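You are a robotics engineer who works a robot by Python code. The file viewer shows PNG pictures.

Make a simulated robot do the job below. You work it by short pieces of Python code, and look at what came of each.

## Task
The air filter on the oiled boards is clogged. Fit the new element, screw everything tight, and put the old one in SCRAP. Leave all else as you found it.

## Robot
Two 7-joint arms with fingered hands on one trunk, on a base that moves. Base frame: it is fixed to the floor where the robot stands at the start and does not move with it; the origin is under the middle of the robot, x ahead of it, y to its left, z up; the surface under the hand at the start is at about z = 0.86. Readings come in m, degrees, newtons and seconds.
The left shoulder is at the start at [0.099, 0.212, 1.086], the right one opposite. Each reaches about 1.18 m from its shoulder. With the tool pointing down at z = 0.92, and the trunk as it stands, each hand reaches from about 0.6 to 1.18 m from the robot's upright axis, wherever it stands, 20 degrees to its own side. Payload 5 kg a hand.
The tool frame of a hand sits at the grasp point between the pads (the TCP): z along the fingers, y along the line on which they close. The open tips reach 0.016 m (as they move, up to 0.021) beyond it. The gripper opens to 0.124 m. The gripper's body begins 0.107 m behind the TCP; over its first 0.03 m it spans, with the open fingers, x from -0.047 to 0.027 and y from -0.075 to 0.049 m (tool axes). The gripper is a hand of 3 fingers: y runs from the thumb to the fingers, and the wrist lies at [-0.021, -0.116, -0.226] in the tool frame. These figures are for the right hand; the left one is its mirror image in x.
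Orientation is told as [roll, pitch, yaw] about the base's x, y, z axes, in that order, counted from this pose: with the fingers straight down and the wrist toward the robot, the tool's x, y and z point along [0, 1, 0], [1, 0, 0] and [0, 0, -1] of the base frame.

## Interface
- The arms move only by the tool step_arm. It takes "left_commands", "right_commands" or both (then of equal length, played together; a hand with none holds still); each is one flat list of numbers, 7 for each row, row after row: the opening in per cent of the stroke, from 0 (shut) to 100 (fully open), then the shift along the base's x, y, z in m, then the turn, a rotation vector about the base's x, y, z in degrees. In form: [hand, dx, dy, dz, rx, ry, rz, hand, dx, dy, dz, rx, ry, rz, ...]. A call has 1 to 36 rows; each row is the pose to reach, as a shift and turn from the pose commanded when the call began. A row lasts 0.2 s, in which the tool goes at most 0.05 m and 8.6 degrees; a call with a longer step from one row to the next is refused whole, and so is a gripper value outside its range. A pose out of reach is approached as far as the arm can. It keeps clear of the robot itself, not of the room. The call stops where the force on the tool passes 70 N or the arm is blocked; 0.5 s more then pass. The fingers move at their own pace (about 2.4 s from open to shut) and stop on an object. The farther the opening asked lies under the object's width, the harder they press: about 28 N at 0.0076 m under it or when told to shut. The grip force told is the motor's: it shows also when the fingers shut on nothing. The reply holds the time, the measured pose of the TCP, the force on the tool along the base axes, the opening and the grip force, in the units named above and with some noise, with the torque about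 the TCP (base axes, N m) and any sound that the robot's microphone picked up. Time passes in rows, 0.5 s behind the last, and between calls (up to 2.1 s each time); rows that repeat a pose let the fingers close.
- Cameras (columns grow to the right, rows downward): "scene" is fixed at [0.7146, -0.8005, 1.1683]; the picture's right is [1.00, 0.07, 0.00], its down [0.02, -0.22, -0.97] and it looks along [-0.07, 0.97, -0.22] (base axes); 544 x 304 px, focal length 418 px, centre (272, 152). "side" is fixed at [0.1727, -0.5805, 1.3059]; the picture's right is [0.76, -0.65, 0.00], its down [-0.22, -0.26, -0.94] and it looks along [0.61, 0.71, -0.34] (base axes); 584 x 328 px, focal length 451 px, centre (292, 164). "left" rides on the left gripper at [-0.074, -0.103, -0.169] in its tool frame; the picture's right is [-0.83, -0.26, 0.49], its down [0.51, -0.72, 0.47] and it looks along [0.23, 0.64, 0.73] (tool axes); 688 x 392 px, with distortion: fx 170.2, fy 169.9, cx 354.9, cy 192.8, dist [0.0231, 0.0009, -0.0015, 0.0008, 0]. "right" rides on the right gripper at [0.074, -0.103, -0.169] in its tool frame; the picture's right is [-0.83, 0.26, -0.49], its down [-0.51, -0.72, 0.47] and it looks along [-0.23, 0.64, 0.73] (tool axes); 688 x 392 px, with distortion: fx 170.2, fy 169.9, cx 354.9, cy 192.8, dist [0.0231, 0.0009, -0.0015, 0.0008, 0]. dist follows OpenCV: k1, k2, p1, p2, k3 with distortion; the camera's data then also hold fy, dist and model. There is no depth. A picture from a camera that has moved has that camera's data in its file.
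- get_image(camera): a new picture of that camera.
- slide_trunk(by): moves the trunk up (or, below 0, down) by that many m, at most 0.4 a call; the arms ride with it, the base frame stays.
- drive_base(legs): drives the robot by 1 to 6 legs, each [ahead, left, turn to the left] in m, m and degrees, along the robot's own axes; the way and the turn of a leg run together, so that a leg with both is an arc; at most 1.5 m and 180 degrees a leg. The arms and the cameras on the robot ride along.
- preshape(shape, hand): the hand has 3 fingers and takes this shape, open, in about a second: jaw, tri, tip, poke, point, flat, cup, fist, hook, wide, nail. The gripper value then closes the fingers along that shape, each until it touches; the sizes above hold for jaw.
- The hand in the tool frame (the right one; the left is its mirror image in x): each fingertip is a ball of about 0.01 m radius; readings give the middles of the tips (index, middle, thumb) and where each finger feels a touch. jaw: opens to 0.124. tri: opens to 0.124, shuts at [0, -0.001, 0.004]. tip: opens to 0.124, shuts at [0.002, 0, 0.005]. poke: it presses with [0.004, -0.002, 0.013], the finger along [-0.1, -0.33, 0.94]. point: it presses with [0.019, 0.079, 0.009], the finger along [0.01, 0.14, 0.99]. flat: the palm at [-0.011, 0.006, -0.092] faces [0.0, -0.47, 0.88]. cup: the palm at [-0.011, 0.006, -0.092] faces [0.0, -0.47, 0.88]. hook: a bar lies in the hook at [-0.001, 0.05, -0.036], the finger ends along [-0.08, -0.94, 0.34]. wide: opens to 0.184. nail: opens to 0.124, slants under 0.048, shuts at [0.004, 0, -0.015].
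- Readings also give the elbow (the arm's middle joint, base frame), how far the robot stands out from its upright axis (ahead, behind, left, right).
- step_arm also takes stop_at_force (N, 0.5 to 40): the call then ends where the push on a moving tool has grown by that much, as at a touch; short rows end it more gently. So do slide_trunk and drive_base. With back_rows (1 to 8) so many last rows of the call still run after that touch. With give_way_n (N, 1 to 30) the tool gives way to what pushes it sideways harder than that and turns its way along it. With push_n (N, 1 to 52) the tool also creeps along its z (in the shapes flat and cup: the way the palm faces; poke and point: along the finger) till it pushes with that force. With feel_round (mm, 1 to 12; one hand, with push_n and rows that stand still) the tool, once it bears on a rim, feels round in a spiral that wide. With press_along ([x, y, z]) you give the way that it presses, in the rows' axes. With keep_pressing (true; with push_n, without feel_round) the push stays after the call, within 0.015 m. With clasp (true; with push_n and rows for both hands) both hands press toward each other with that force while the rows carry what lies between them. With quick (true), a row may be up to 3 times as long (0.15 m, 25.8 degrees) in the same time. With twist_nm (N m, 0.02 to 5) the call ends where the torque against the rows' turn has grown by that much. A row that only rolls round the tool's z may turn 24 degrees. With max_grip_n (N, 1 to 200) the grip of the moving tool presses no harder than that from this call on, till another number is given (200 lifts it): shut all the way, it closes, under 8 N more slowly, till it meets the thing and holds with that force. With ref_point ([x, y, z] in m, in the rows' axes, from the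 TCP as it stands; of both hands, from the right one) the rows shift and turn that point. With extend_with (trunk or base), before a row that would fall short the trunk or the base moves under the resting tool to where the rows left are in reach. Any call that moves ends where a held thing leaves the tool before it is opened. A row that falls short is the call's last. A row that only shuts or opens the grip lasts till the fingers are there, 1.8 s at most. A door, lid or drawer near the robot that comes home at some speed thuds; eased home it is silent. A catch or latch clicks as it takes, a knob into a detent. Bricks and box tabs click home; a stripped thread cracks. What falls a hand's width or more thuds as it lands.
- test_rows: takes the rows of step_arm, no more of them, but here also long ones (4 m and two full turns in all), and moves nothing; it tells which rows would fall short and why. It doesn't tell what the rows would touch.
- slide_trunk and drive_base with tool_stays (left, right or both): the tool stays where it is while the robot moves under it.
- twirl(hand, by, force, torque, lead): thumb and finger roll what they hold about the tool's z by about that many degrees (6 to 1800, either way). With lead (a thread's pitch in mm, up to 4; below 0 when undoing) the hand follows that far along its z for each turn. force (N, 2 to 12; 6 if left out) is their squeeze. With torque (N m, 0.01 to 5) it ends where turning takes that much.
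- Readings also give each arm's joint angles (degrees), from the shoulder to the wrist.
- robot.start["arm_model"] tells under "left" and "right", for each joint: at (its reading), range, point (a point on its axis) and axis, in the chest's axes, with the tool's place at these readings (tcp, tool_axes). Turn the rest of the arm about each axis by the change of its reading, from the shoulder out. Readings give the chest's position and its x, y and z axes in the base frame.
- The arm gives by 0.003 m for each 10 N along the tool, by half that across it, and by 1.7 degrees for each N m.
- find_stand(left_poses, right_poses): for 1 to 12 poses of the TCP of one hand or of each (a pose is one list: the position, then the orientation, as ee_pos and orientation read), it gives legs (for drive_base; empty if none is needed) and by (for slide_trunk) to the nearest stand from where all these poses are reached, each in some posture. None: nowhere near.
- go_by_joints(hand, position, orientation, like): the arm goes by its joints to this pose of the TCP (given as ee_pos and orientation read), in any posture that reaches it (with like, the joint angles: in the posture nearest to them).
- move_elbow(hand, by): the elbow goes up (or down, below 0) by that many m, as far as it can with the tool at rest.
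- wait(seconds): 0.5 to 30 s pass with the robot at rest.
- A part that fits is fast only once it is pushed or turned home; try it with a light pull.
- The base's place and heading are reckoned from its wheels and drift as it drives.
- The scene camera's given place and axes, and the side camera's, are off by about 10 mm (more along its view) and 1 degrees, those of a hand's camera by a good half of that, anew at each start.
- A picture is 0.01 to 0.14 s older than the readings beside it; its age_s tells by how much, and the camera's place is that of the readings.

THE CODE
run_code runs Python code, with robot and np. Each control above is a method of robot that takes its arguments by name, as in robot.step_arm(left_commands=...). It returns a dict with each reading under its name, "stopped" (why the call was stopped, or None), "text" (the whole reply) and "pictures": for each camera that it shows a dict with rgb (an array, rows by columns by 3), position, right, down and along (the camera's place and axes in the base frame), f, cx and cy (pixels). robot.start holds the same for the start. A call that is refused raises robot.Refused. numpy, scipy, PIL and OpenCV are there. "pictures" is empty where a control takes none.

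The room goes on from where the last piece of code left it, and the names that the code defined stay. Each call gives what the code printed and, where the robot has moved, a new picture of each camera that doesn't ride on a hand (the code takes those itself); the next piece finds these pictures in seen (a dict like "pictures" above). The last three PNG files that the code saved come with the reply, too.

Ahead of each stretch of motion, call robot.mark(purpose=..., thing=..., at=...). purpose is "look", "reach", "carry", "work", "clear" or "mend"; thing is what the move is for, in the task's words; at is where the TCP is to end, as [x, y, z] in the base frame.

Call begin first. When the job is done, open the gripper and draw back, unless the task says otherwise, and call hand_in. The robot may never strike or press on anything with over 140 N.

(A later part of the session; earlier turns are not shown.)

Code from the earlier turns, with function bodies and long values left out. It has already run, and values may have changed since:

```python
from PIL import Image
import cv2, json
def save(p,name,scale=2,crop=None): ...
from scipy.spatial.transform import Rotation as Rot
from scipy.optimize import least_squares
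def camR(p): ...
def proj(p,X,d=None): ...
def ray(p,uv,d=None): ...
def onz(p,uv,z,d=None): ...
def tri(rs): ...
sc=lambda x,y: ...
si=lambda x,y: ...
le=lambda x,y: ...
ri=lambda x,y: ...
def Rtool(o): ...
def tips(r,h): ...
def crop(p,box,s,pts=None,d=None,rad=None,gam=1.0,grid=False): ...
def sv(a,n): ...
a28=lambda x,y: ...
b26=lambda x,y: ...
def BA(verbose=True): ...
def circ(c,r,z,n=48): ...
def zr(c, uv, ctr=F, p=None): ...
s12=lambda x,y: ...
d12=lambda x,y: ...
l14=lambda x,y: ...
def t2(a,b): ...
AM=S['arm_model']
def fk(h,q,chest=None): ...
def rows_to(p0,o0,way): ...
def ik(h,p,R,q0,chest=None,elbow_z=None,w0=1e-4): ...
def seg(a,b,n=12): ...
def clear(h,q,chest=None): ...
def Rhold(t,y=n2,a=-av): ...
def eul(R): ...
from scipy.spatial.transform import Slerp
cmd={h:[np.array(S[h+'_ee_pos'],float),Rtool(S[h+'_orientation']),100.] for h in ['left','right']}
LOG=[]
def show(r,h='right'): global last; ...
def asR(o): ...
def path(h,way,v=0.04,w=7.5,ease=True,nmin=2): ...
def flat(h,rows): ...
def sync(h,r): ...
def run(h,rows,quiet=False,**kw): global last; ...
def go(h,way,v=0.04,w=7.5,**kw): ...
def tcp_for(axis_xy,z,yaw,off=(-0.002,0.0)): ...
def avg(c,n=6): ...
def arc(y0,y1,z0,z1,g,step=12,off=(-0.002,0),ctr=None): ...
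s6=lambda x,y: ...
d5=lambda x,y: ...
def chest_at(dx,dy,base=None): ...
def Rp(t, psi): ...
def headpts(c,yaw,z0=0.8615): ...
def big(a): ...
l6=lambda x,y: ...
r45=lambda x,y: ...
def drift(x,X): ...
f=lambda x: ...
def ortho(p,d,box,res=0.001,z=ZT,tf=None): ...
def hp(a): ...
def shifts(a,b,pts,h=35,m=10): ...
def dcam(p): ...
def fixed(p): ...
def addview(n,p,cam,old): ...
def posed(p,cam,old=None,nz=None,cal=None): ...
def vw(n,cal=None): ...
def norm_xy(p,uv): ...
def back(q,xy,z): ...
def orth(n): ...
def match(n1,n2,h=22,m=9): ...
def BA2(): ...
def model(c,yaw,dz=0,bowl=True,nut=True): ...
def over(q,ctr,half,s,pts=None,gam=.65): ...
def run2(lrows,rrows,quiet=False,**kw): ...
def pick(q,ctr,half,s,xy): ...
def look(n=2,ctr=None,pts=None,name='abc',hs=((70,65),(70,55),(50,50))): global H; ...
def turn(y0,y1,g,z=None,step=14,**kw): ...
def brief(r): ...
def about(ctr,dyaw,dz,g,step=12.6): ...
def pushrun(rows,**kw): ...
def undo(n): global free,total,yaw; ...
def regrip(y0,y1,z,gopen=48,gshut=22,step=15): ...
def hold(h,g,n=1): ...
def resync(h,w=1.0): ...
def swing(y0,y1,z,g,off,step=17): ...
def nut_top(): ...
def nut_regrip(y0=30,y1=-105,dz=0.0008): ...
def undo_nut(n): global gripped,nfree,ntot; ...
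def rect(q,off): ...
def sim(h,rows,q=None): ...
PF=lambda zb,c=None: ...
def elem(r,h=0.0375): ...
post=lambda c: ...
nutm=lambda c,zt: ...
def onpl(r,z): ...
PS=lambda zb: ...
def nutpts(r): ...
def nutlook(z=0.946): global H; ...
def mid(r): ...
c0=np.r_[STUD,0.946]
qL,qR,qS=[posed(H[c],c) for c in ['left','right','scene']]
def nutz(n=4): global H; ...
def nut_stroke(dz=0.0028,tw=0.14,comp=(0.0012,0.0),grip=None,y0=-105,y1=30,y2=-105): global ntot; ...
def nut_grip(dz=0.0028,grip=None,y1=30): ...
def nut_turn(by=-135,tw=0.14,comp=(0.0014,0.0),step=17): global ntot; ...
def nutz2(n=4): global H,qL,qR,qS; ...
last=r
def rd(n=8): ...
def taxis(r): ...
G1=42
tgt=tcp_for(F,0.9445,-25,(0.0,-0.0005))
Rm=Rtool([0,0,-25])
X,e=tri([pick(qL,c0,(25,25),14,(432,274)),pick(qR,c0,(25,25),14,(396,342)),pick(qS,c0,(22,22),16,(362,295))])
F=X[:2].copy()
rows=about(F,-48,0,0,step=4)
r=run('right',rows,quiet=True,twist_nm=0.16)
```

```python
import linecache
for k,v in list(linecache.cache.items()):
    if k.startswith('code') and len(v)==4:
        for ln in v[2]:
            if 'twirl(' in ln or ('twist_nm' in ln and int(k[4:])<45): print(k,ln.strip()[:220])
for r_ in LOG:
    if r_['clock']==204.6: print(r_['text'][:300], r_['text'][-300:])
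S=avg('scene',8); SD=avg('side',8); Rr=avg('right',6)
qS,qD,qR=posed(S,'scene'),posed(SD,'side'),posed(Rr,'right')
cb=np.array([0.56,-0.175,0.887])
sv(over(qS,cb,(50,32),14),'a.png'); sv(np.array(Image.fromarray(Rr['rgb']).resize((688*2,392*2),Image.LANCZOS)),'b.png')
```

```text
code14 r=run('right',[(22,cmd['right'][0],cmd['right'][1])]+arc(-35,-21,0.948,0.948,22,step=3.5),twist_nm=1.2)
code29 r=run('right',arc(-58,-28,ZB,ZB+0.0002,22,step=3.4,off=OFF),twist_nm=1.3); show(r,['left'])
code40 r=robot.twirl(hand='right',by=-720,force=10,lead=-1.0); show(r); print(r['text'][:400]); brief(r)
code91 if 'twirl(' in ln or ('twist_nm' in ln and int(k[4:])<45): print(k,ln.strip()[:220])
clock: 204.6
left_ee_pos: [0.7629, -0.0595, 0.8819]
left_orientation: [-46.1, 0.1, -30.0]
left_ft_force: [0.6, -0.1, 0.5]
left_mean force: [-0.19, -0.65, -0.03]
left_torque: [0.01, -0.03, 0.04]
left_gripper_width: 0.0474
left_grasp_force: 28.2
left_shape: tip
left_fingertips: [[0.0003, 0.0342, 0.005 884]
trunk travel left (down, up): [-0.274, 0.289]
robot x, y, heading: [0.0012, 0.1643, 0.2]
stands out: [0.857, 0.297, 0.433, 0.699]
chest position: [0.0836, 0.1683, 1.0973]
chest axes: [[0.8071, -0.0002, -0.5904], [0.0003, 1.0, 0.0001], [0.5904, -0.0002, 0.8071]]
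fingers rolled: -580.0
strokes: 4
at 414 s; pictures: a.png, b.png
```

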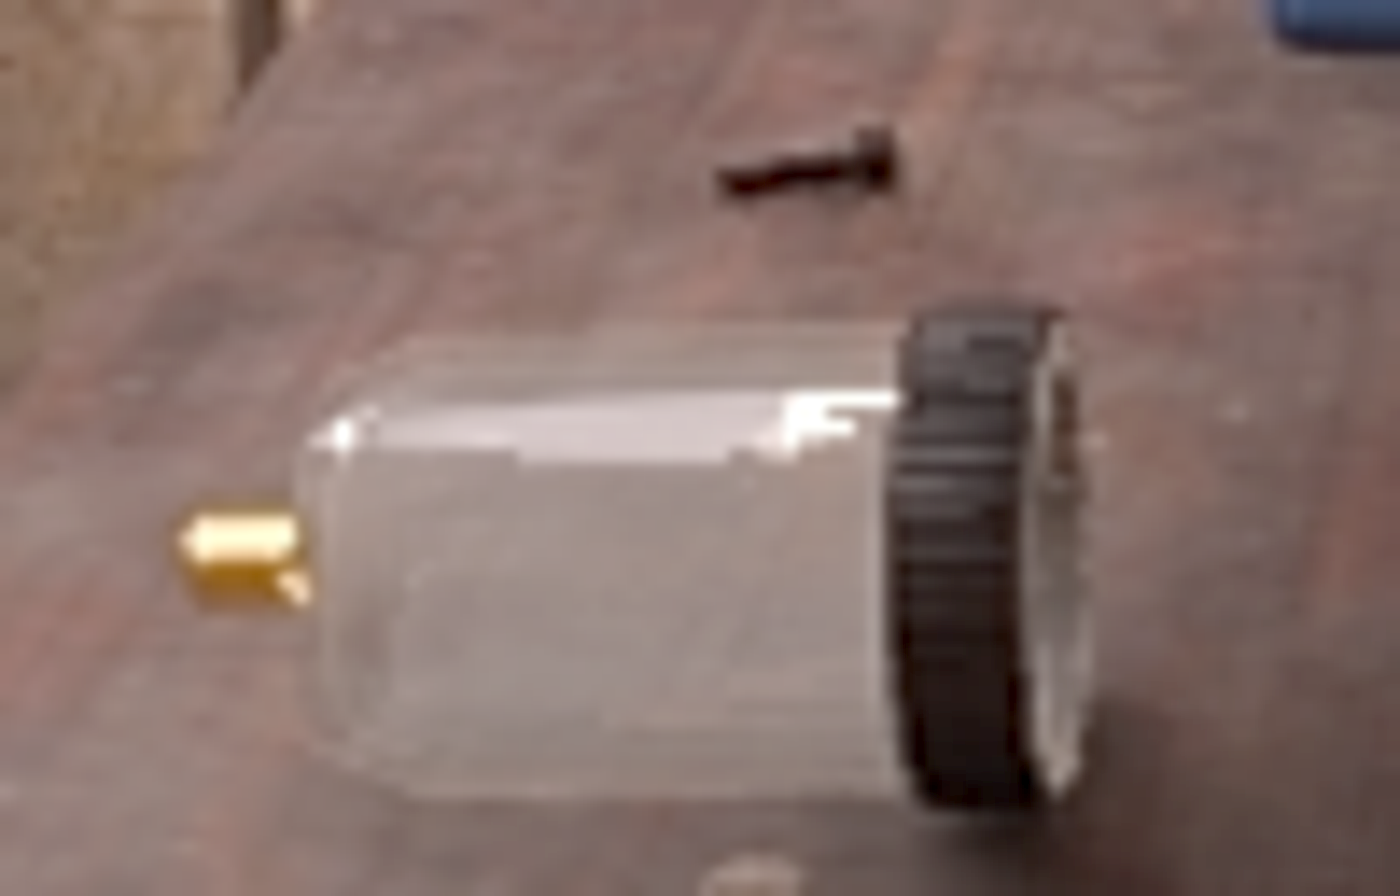

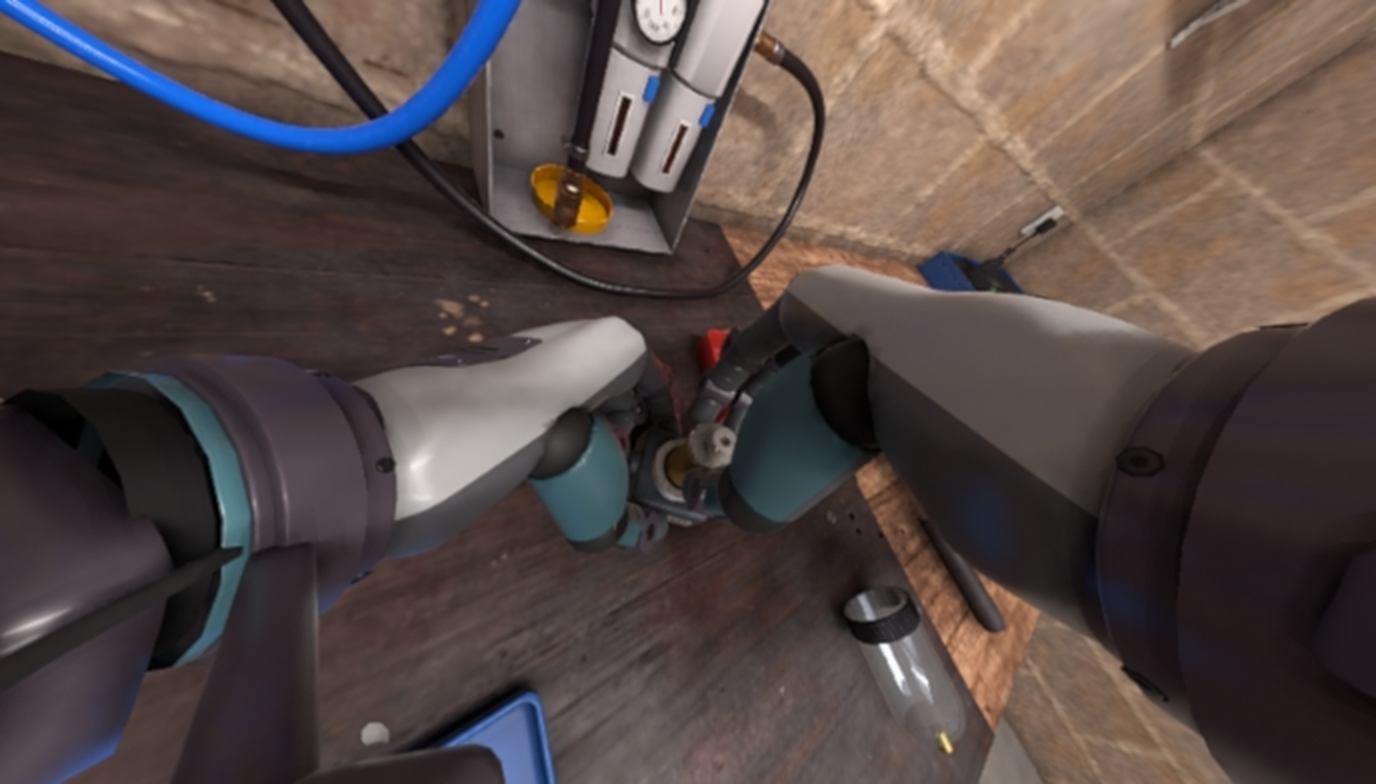

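```python
sv(over(qR,cb,(50,55),10),'b.png')
sv(over(qD,cb,(50,40),12),'c.png')
```

```text
at 414 s; pictures: b.png, c.png
```

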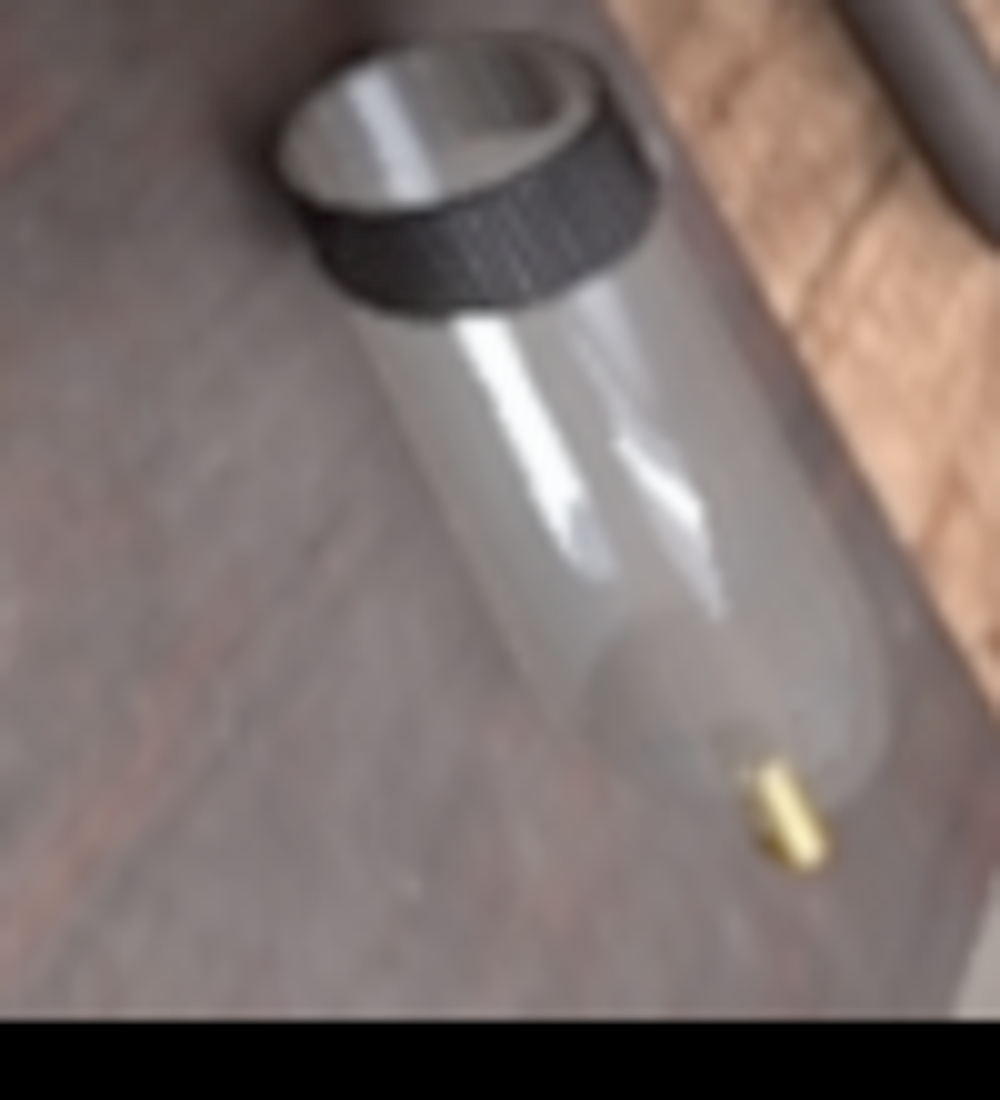

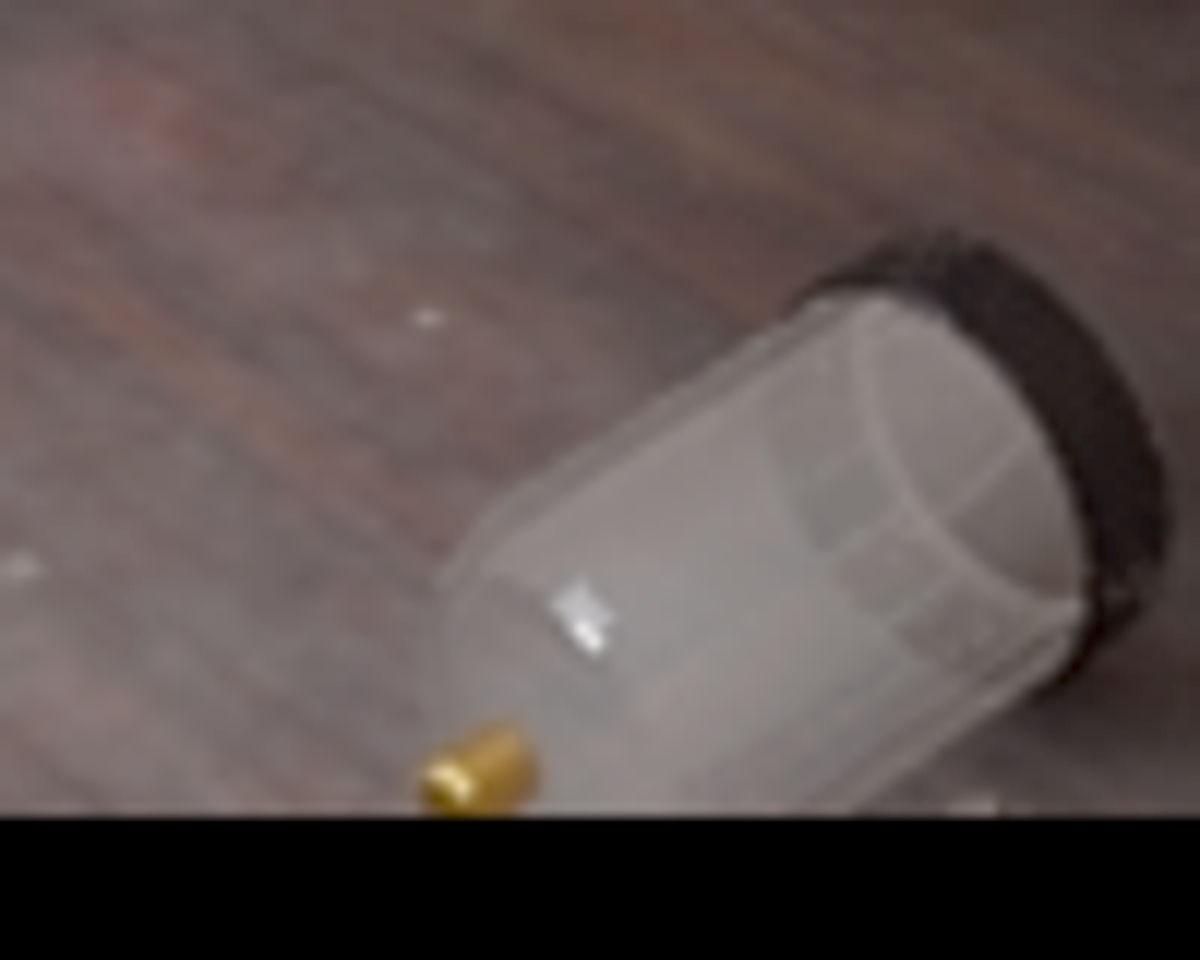

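```python
S=robot.start
tipB,e1=tri([pick(qS,cb,(50,32),14,(185,557)),pick(qR,cb,(50,55),10,(803,845)),pick(qD,cb,(50,40),12,(448,790))])
rimB,e2=tri([pick(qS,cb,(50,32),14,(1060,555)),pick(qR,cb,(50,55),10,(438,118))])
print(tipB,e1,rimB,e2,np.linalg.norm(tipB-rimB))
aB=(rimB-tipB)/np.linalg.norm(rimB-tipB); print(aB,np.degrees(np.arctan2(aB[1],aB[0])))
def bowlpts(rim,a,n=36):
    e1=np.cross(a,[0.3,0.2,0.9] if abs(a[2])<0.8 else [1,0,0]); e1/=np.linalg.norm(e1); e2=np.cross(a,e1); t=np.linspace(0,2*np.pi,n,endpoint=False)
    return np.vstack([rim-a*d+r*(np.outer(np.cos(t),e1)+np.outer(np.sin(t),e2)) for d,r in [(0,0.027),(0.013,0.027),(0.072,0.0255),(0.095,0.005)]])
P=bowlpts(rimB,aB)
sv(over(qS,cb,(50,32),12,P),'a.png'); sv(over(qR,cb,(50,55),8,P),'b.png'); sv(over(qD,cb,(50,40),10,P),'c.png')
print(AM['right']['range'])
```

```text
[ 0.50791022 -0.20506034  0.88690662] [1.1, 0.5, 1.1] [ 0.60520803 -0.20215553  0.88864965] [0.3, 0.3] 0.09735676849480013
[0.99939443 0.02983677 0.01790356] 1.7100488040890476
[[-66.0, 170.0], [-23.0, 147.0], [-147.0, 147.0], [2.0, 144.0], [-164.0, 164.0], [-115.0, 115.0], [-172.0, 172.0]]
at 414 s; pictures: a.png, b.png, c.png
```

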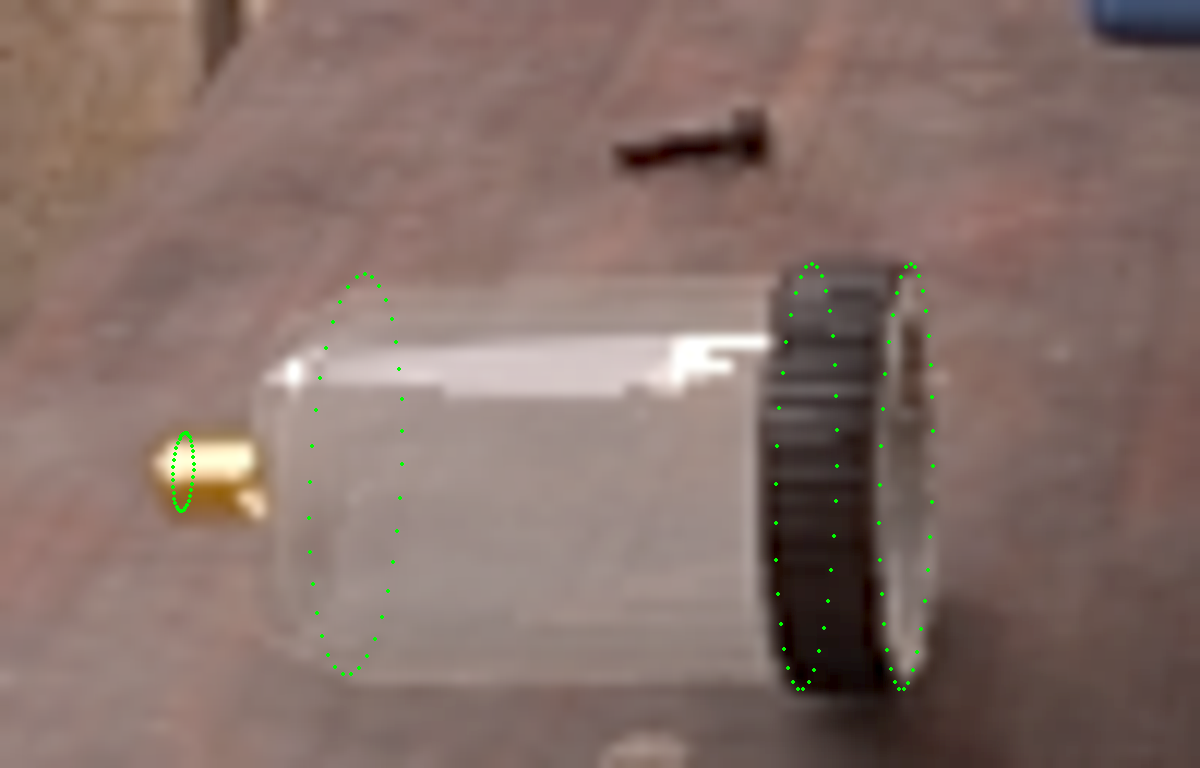

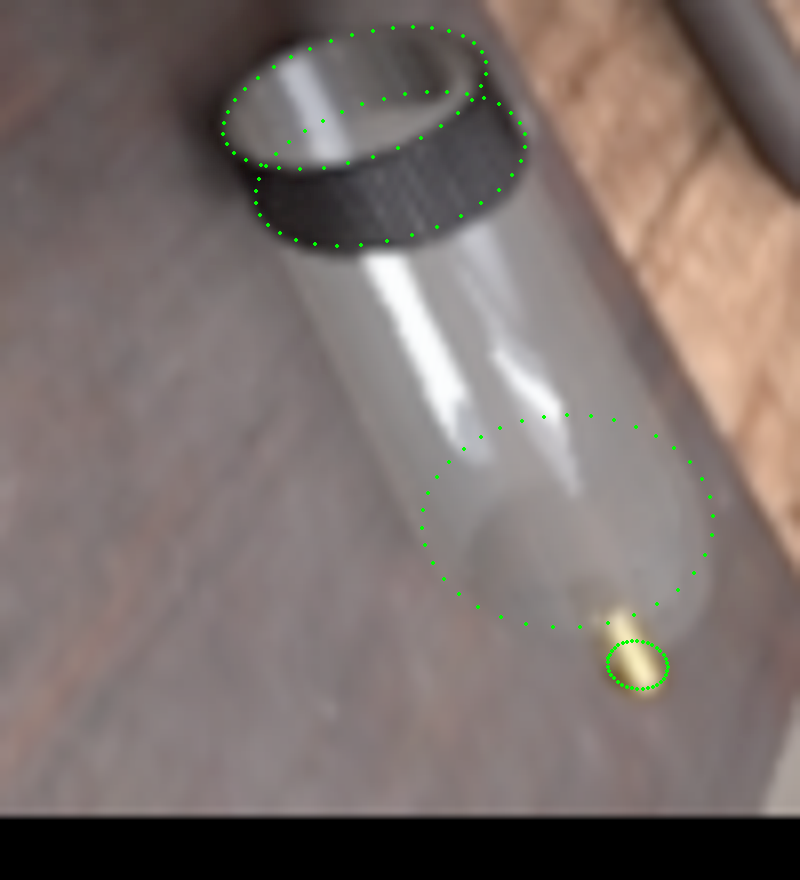

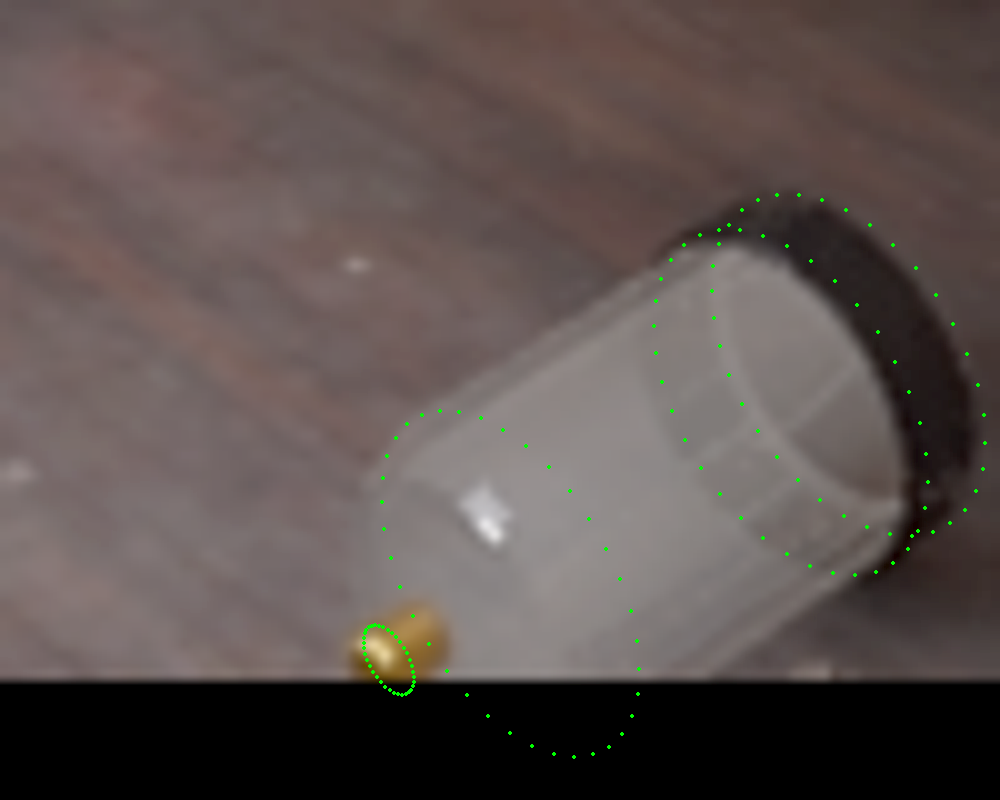

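```python
rimB=np.array([0.6048,-0.2022,0.888]); aB=np.array([np.cos(np.radians(1.7)),np.sin(np.radians(1.7)),0.015]); aB/=np.linalg.norm(aB)
def Rpick(th,side=-1,roll=0):
    y=side*np.cross([0,0,1],aB); y/=np.linalg.norm(y); up=np.cross(aB,side*y); 
    z=np.cos(np.radians(th))*aB-np.sin(np.radians(th))*up
    R=np.c_[np.cross(y,z),y,z]
    return Rot.from_rotvec(aB*np.radians(roll)).as_matrix()@R
def Rplace(th,yaw,side=-1):
    R=Rtool([0,0,yaw]); return R@Rot.from_euler('y',side*th,degrees=True).as_matrix()
for th in (30,45):
    Rk=Rpick(th); print(Rk.T@aB, Rplace(th,-90).T@np.array([0,0,-1]))
rg=np.array(AM['right']['range'],float)
def margin(q): return np.min(np.minimum(q-rg[:,0],rg[:,1]-q))
q0=np.array(last['right_joint angles']); print(q0)
rng=np.random.default_rng(0)
def sols(p,R,n=14):
    out=[]
    for i in range(n):
        qs=q0 if i==0 else rng.uniform(rg[:,0],rg[:,1])
        q,e=ik('right',p,R,qs,last)
        if e<0.002: out.append(q)
    return out
DG=0.052
for side in (-1,1):
  for th in (20,30,40,50,60):
    Rk=Rpick(th,side); p=rimB-aB*DG-Rk@np.array([0,0,0.004])
    ss=sols(p,Rk); ss.sort(key=lambda q:np.abs(q-q0).sum())
    print(side,th,len(ss),[(q.round(0).tolist(),round(margin(q)),fk('right',q,last)[0][3].round(2).tolist()) for q in ss[:2]])
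```

```text
[5.00000000e-01 4.76024606e-19 8.66025404e-01] [0.5       0.        0.8660254]
[7.07106781e-01 4.76024606e-19 7.07106781e-01] [0.70710678 0.         0.70710678]
[ 146.1   48.9 -104.1  114.  -113.5   96.   -75. ]
-1 20 0 []
-1 30 0 []
-1 40 0 []
-1 50 0 []
-1 60 0 []
1 20 9 [([143.0, 115.0, -119.0, 139.0, -56.0, 18.0, 51.0], 5, [-0.06, -0.49, 1.02]), ([130.0, 113.0, -109.0, 139.0, -40.0, 13.0, 35.0], 5, [-0.05, -0.5, 1.06])]
1 30 8 [([122.0, 110.0, -98.0, 139.0, -57.0, 19.0, 64.0], 5, [-0.03, -0.51, 1.09]), ([90.0, 111.0, -73.0, 139.0, -19.0, 12.0, 29.0], 5, [-0.01, -0.5, 1.17])]
1 40 13 [([38.0, 30.0, 37.0, 137.0, -95.0, 97.0, 94.0], 7, [0.14, -0.3, 0.68]), ([165.0, 112.0, -126.0, 137.0, 103.0, -45.0, -89.0], 5, [-0.01, -0.5, 0.97])]
1 50 11 [([116.0, 103.0, -83.0, 134.0, -64.0, 38.0, 91.0], 10, [0.02, -0.52, 1.1]), ([144.0, 104.0, -107.0, 134.0, 110.0, -45.0, -85.0], 10, [0.02, -0.52, 1.05])]
1 60 7 [([143.0, 99.0, -103.0, 130.0, -66.0, 53.0, 102.0], 14, [0.06, -0.52, 1.07]), ([38.0, 53.0, 25.0, 130.0, -85.0, 90.0, 112.0], 14, [0.14, -0.43, 0.81])]
at 414 s; pictures: none, as the robot has not moved
```

```python
Lf=avg('left',4); qL=posed(Lf,'left')
Rk=Rpick(45,1); p=rimB-aB*DG-Rk@np.array([0,0,0.004])
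q,e=ik('right',p,Rk,[116,103,-83,134,-64,38,91],last); pts=fk('right',q,last)[0]; print(q.round(0),pts.round(2))
arm=np.vstack([np.linspace(pts[1],pts[3],15),np.linspace(pts[3],pts[5],15),np.linspace(pts[5],p,8)])
def full(qq,pts=None,s=2):
    a=np.ascontiguousarray(np.array(Image.fromarray(qq['rgb']).resize((qq['rgb'].shape[1]*s,qq['rgb'].shape[0]*s),Image.LANCZOS)))
    a=np.ascontiguousarray((255*(a/255.)**0.75).astype(np.uint8))
    if pts is not None:
        for X in pts:
            if (X-qq['position'])@qq['along']>0.02:
                uv=proj(qq,X)[0]
                if np.all(np.abs(uv)<3000): cv2.circle(a,(int(uv[0]*s),int(uv[1]*s)),3,(0,255,0),-1)
    return a
sv(full(qL,arm),'a.png')
sp=robot.start['pictures']; print(sp.keys(), robot.start['right_elbow'], robot.start['stands out'])
sv(full(sp['right'],arm) if 'right' in sp else full(sp['side']),'b.png'); sv(full(sp['scene'],arm,3),'c.png')
print(min(r_['right_elbow'][1] for r_ in LOG if 'right_elbow' in r_), [ (r_['clock'],r_['right_elbow']) for r_ in LOG[:9]])
```

```text
[116. 105. -85. 135. -64.  33.  86.] [[ 0.1   0.04  1.09]
 [ 0.1  -0.04  1.09]
 [ 0.06 -0.18  1.09]
 [ 0.01 -0.51  1.1 ]
 [ 0.15 -0.47  1.09]
 [ 0.41 -0.32  1.06]
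 [ 0.44 -0.29  1.03]]
dict_keys(['scene', 'right', 'left', 'side']) [0.3634, -0.6082, 1.0502] [0.808, 0.297, 0.651, 0.706]
-0.5206 [(2.4, [0.5036, -0.4309, 1.219]), (3.7, [0.5132, -0.4359, 1.1813]), (5.5, [0.5132, -0.4359, 1.1813]), (7.0, [0.4985, -0.461, 1.1809]), (11.1, [0.3968, -0.4118, 1.1607]), (12.0, [0.3989, -0.4104, 1.1615]), (27.7, [0.3979, -0.4112, 1.1625]), (39.0, [0.4237, -0.3861, 1.1692]), (40.3, [0.4237, -0.3861, 1.1692])]
at 414 s; pictures: a.png, b.png, c.png
```

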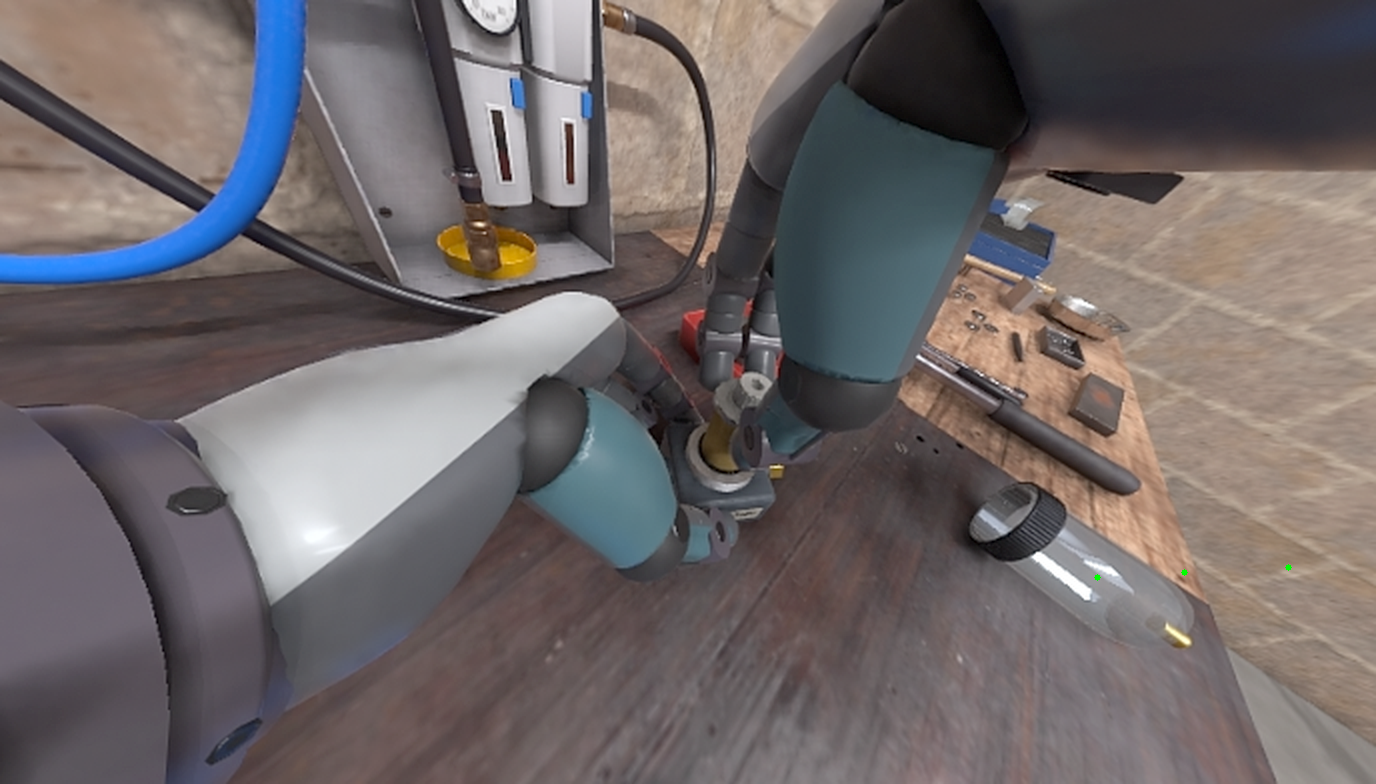

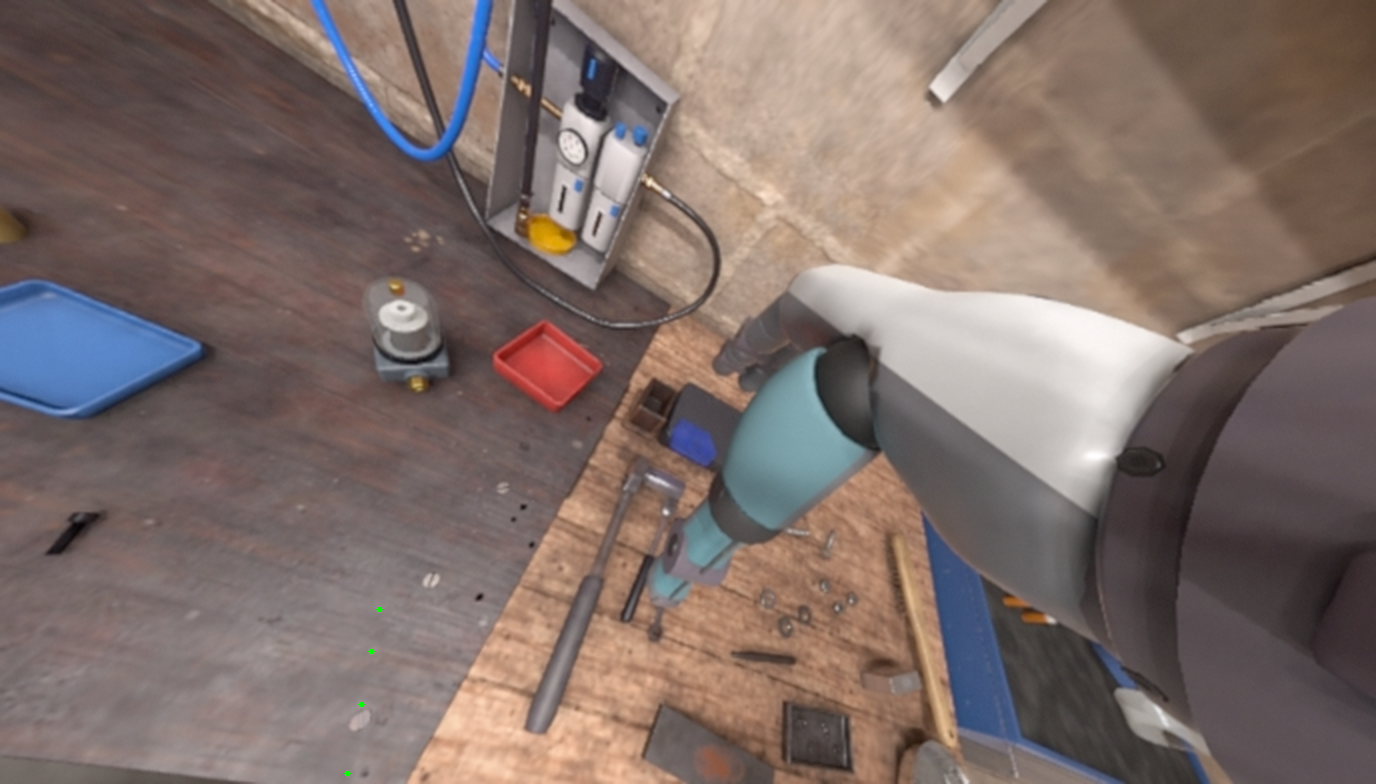

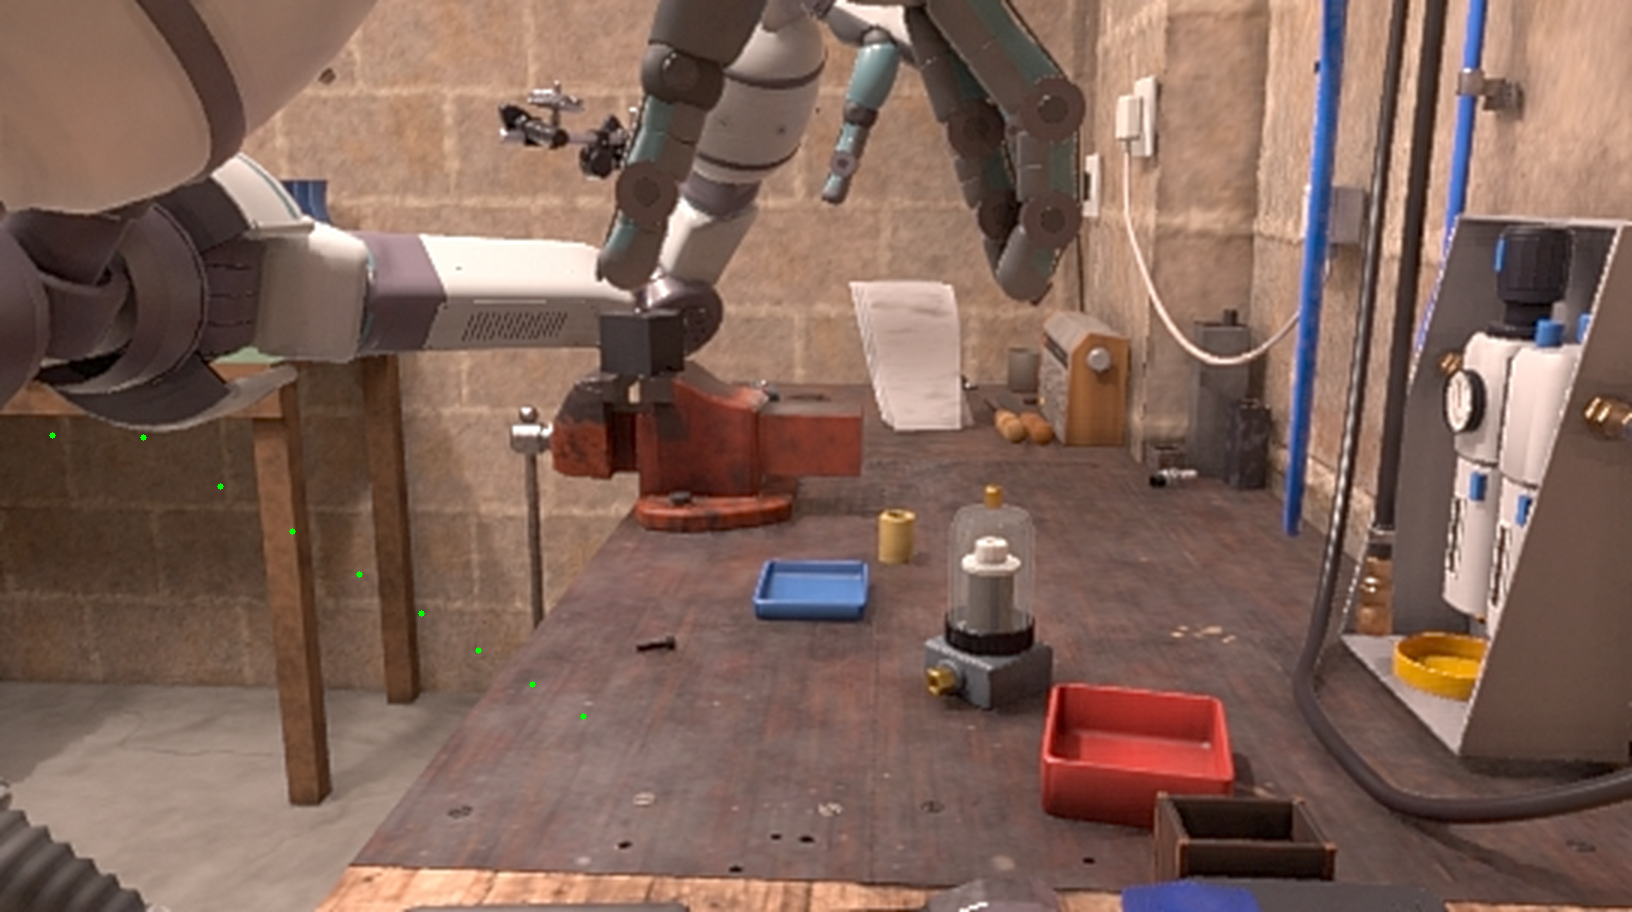

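```python
TH=45
Rk=Rpick(TH,1); PG=rimB-aB*DG-Rk@np.array([0,0.0,0.004])
pre=PG-Rk[:,2]*0.045+[0,0,0.01]
p0,R0,_=cmd['right']
sl=Slerp([0,1],Rot.from_matrix([R0,Rk]))
way=[(50,p0+[0,0,0.04],R0),(60,np.array([0.70,-0.125,1.02]),sl(0.25).as_matrix()),(68,np.array([0.59,-0.19,0.99]),sl(0.7).as_matrix()),(68,pre,Rk)]
rowsA=path('right',way,v=0.03,w=7.5); print(len(rowsA),PG,eul(Rk))
t=robot.test_rows(right_commands=flat('right',rowsA+[(68,PG,Rk)])); print(t['text'])
qq=sim('right',rowsA[::3]+[rowsA[-1],(68,PG,Rk)])
for yaw in (-20,0,20):
    Rq=Rplace(TH,yaw,1); print(yaw,(Rq.T@np.array([0,0,-1])).round(3),(Rk.T@aB).round(3))
    for z in (1.03,0.955):
        q,e=ik('right',np.r_[F,z],Rq,qq,last,w0=3e-3); print('  ',q.round(0),round(e,4),fk('right',q,last)[0][[3,5]].round(2).tolist())
```

```text
24 [ 0.54995947 -0.20382763  0.89000578] [-37.04155944  29.06628585 124.33119417]
every row is in reach
right fingertips at the last pose, as now bent (base frame): [[0.544, -0.184, 0.879], [0.562, -0.18, 0.898], [0.554, -0.228, 0.89]]
[ 0.753 -0.067  0.956] [ 147.   49. -104.  114. -112.   97.  -76.] 0.0 [ 0.42 -0.38  1.2 ] [ 0.65 -0.    1.18] [0.398, 0.3]
[ 0.75  -0.071  0.994] [ 150.   50. -103.  115. -113.   96.  -83.] 0.0 [ 0.41 -0.39  1.21] [ 0.64 -0.01  1.21] [0.398, 0.291]
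[ 0.717 -0.108  1.017] [ 154.   59. -103.  124. -119.   90. -100.] 0.0 [ 0.35 -0.44  1.2 ] [ 0.58 -0.06  1.22] [0.399, 0.289]
[ 0.677 -0.142  1.018] [ 155.   71. -104.  133. -124.   78. -122.] 0.0 [ 0.27 -0.49  1.17] [ 0.51 -0.12  1.21] [0.399, 0.318]
[ 0.634 -0.171  1.007] [ 156.   85. -104.  139. -123.   62. -150.] 0.0 [ 0.17 -0.52  1.11] [ 0.45 -0.18  1.18] [0.399, 0.377]
[ 0.592 -0.189  0.991] [  65.  110.  -26.  141. -115.   27. -172.] 0.0004 [ 0.05 -0.5   1.23] [ 0.41 -0.24  1.16] [0.399, 0.439]
[ 0.556 -0.199  0.968] [  53.  131.  -33.  140. -131.   -7. -172.] 0.0001 [ 0.04 -0.42  1.38] [ 0.39 -0.29  1.14] [0.399, 0.488]
[ 0.53  -0.204  0.944] [  53.  132.  -39.  139. -149.  -18. -172.] 0.0 [ 0.04 -0.42  1.38] [ 0.38 -0.32  1.11] [0.399, 0.519]
[ 0.518 -0.205  0.931] [  53.  131.  -41.  139. -157.  -22. -172.] 0.0 [ 0.04 -0.42  1.38] [ 0.37 -0.32  1.1 ] [0.399, 0.531]
[ 0.55  -0.204  0.89 ] [  47.  124.  -37.  135. -160.  -17. -172.] 0.0 [ 0.08 -0.45  1.33] [ 0.41 -0.32  1.06] [0.399, 0.538]
-20 [-0.706 -0.002  0.708] [-0.707 -0.     0.707]
   [  86.   39.  -27.  130. -160.  114.  -70.] 0.0002 [[0.41, -0.33, 0.86], [0.55, -0.05, 1.17]]
   [  78.   41.  -29.  131. -164.  107.  -67.] 0.0002 [[0.37, -0.35, 0.83], [0.55, -0.05, 1.1]]
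0 [-0.706 -0.002  0.708] [-0.707 -0.     0.707]
   [  91.   58.  -35.  128. -136.   86.  -72.] 0.0002 [[0.34, -0.44, 0.95], [0.55, -0.12, 1.17]]
   [  80.   57.  -32.  130. -144.   82.  -71.] 0.0001 [[0.31, -0.44, 0.91], [0.55, -0.12, 1.1]]
20 [-0.706 -0.002  0.708] [-0.707 -0.     0.707]
   [  12.  125.   20.  122. -118.   21.  -60.] 0.0002 [[0.24, -0.43, 1.33], [0.58, -0.18, 1.17]]
   [  83.   66.  -37.  123. -124.   59.  -91.] 0.0001 [[0.27, -0.47, 0.96], [0.58, -0.18, 1.1]]
at 414 s; pictures: scene, side
```

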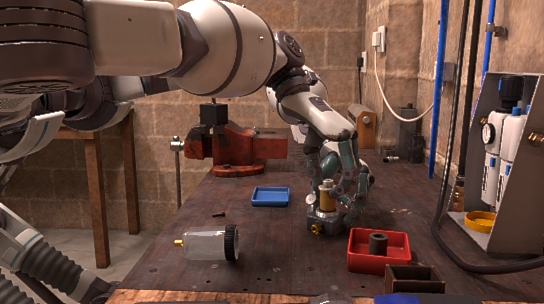

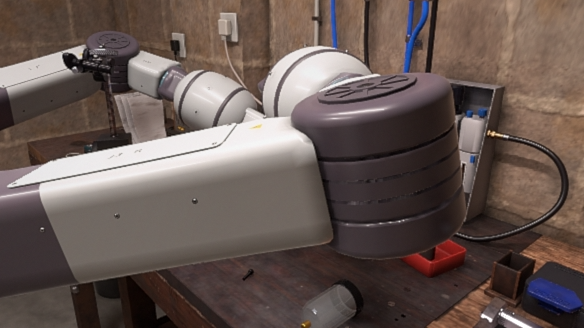

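```python
def ikm(p,R,qs):
    def f(q):
        pts,t,Rt=fk('right',q,last)
        m=np.minimum(q-rg[:,0],rg[:,1]-q)
        return [*(10*(t-p)),*(3*Rot.from_matrix(Rt@R.T).as_rotvec()),*(0.02*np.exp(-m/8))]
    s=least_squares(f,np.clip(qs,rg[:,0]+1,rg[:,1]-1),bounds=(rg[:,0],rg[:,1]),x_scale=50); return s.x,np.linalg.norm(s.fun[:6])/10
for th in (35,45,55,65,75):
  for roll in (-15,0,15):
    for dy in (0,-10):
        R_=Rot.from_euler('z',dy,degrees=True).as_matrix()@Rpick(th,1,roll); p=rimB-aB*DG-R_@np.array([0,0,0.004])
        q,e=ikm(p,R_,np.array([47,124,-37,135,-155,-17,-165.]))
        print(th,roll,dy,q.round(0),round(e,4),round(margin(q),1),fk('right',q,last)[0][3].round(2),'thumb dz',round(-0.036*R_[2,1],3))
```

```text
35 -15 0 [  44.  127.  -29.  142. -164.   -1. -172.] 0.0357 0.0 [ 0.09 -0.43  1.36] thumb dz 0.009
35 -15 -10 [  46.  123.  -32.  144. -164.    9. -172.] 0.0168 0.0 [ 0.09 -0.46  1.33] thumb dz 0.009
35 0 0 [  58.  119.  -44.  137. -164.  -13. -172.] 0.0262 0.0 [ 0.05 -0.48  1.29] thumb dz -0.0
35 0 -10 [  67.  115.  -51.  142. -164.    1. -172.] 0.0117 0.0 [ 0.03 -0.49  1.25] thumb dz -0.0
35 15 0 [  79.  111.  -66.  133. -164.  -23. -172.] 0.0094 0.0 [ 0.01 -0.5   1.2 ] thumb dz -0.009
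35 15 -10 [  96.  111.  -81.  139. -164.   -9. -172.] 0.004 0.0 [-0.02 -0.5   1.16] thumb dz -0.009
45 -15 0 [  40.  131.  -28.  140. -163.   -5. -171.] 0.0001 1.1 [ 0.11 -0.42  1.39] thumb dz 0.009
45 -15 -10 [  39.  130.  -26.  143. -159.    6. -167.] 0.0001 0.7 [ 0.11 -0.42  1.38] thumb dz 0.009
45 0 0 [  48.  123.  -37.  135. -162.  -17. -170.] 0.0001 2.1 [ 0.08 -0.46  1.33] thumb dz -0.0
45 0 -10 [  52.  121.  -39.  140. -159.   -4. -167.] 0.0001 4.2 [ 0.06 -0.46  1.31] thumb dz -0.0
45 15 0 [  57.  116.  -47.  131. -160.  -28. -168.] 0.0 3.8 [ 0.06 -0.49  1.27] thumb dz -0.009
45 15 -10 [  69.  114.  -56.  136. -158.  -15. -167.] 0.0 5.4 [ 0.03 -0.49  1.24] thumb dz -0.009
55 -15 0 [  31.  141.  -23.  137. -157.  -12. -164.] 0.0 5.9 [ 0.16 -0.36  1.44] thumb dz 0.009
55 -15 -10 [  32.  141.  -21.  139. -152.   -3. -160.] 0.0 4.5 [ 0.16 -0.36  1.44] thumb dz 0.009
55 0 0 [  36.  132.  -29.  132. -156.  -24. -164.] 0.0 7.6 [ 0.13 -0.41  1.39] thumb dz -0.0
55 0 -10 [  39.  130.  -29.  136. -153.  -13. -161.] 0.0 7.9 [ 0.11 -0.42  1.38] thumb dz -0.0
55 15 0 [  40.  124.  -34.  127. -155.  -35. -163.] 0.0 8.6 [ 0.11 -0.45  1.34] thumb dz -0.009
55 15 -10 [  48.  121.  -39.  132. -153.  -23. -161.] 0.0 10.7 [ 0.08 -0.46  1.31] thumb dz -0.009
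65 -15 0 [  26.  147.  -20.  133. -164.  -19. -148.] 0.0032 0.0 [ 0.2  -0.31  1.47] thumb dz 0.009
65 -15 -10 [  27.  147.  -19.  135. -164.  -12. -138.] 0.0046 0.0 [ 0.19 -0.31  1.47] thumb dz 0.009
65 0 0 [  28.  140.  -24.  128. -155.  -32. -156.] 0.0 6.7 [ 0.18 -0.36  1.44] thumb dz -0.0
65 0 -10 [  31.  139.  -25.  132. -152.  -23. -152.] 0.0 8.1 [ 0.16 -0.37  1.43] thumb dz -0.0
65 15 0 [  28.  132.  -27.  123. -152.  -44. -159.] 0.0 12.3 [ 0.17 -0.41  1.39] thumb dz -0.009
65 15 -10 [  34.  130.  -31.  128. -149.  -33. -156.] 0.0 15.1 [ 0.14 -0.42  1.38] thumb dz -0.009
75 -15 0 [  23.  147.  -19.  129. -164.  -26. -142.] 0.0338 0.0 [ 0.22 -0.31  1.46] thumb dz 0.009
75 -15 -10 [  24.  147.  -19.  131. -164.  -20. -133.] 0.0312 0.0 [ 0.22 -0.31  1.46] thumb dz 0.009
75 0 0 [  22.  145.  -21.  123. -159.  -39. -144.] 0.0001 2.3 [ 0.22 -0.33  1.45] thumb dz -0.0
75 0 -10 [  25.  143.  -22.  127. -157.  -31. -139.] 0.0 3.6 [ 0.2  -0.34  1.45] thumb dz -0.0
75 15 0 [  21.  138.  -23.  118. -153.  -51. -150.] 0.0 9.5 [ 0.22 -0.38  1.41] thumb dz -0.009
75 15 -10 [  26.  135.  -26.  123. -150.  -42. -147.] 0.0 11.7 [ 0.19 -0.39  1.4 ] thumb dz -0.009
at 414 s; pictures: none, as the robot has not moved
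```

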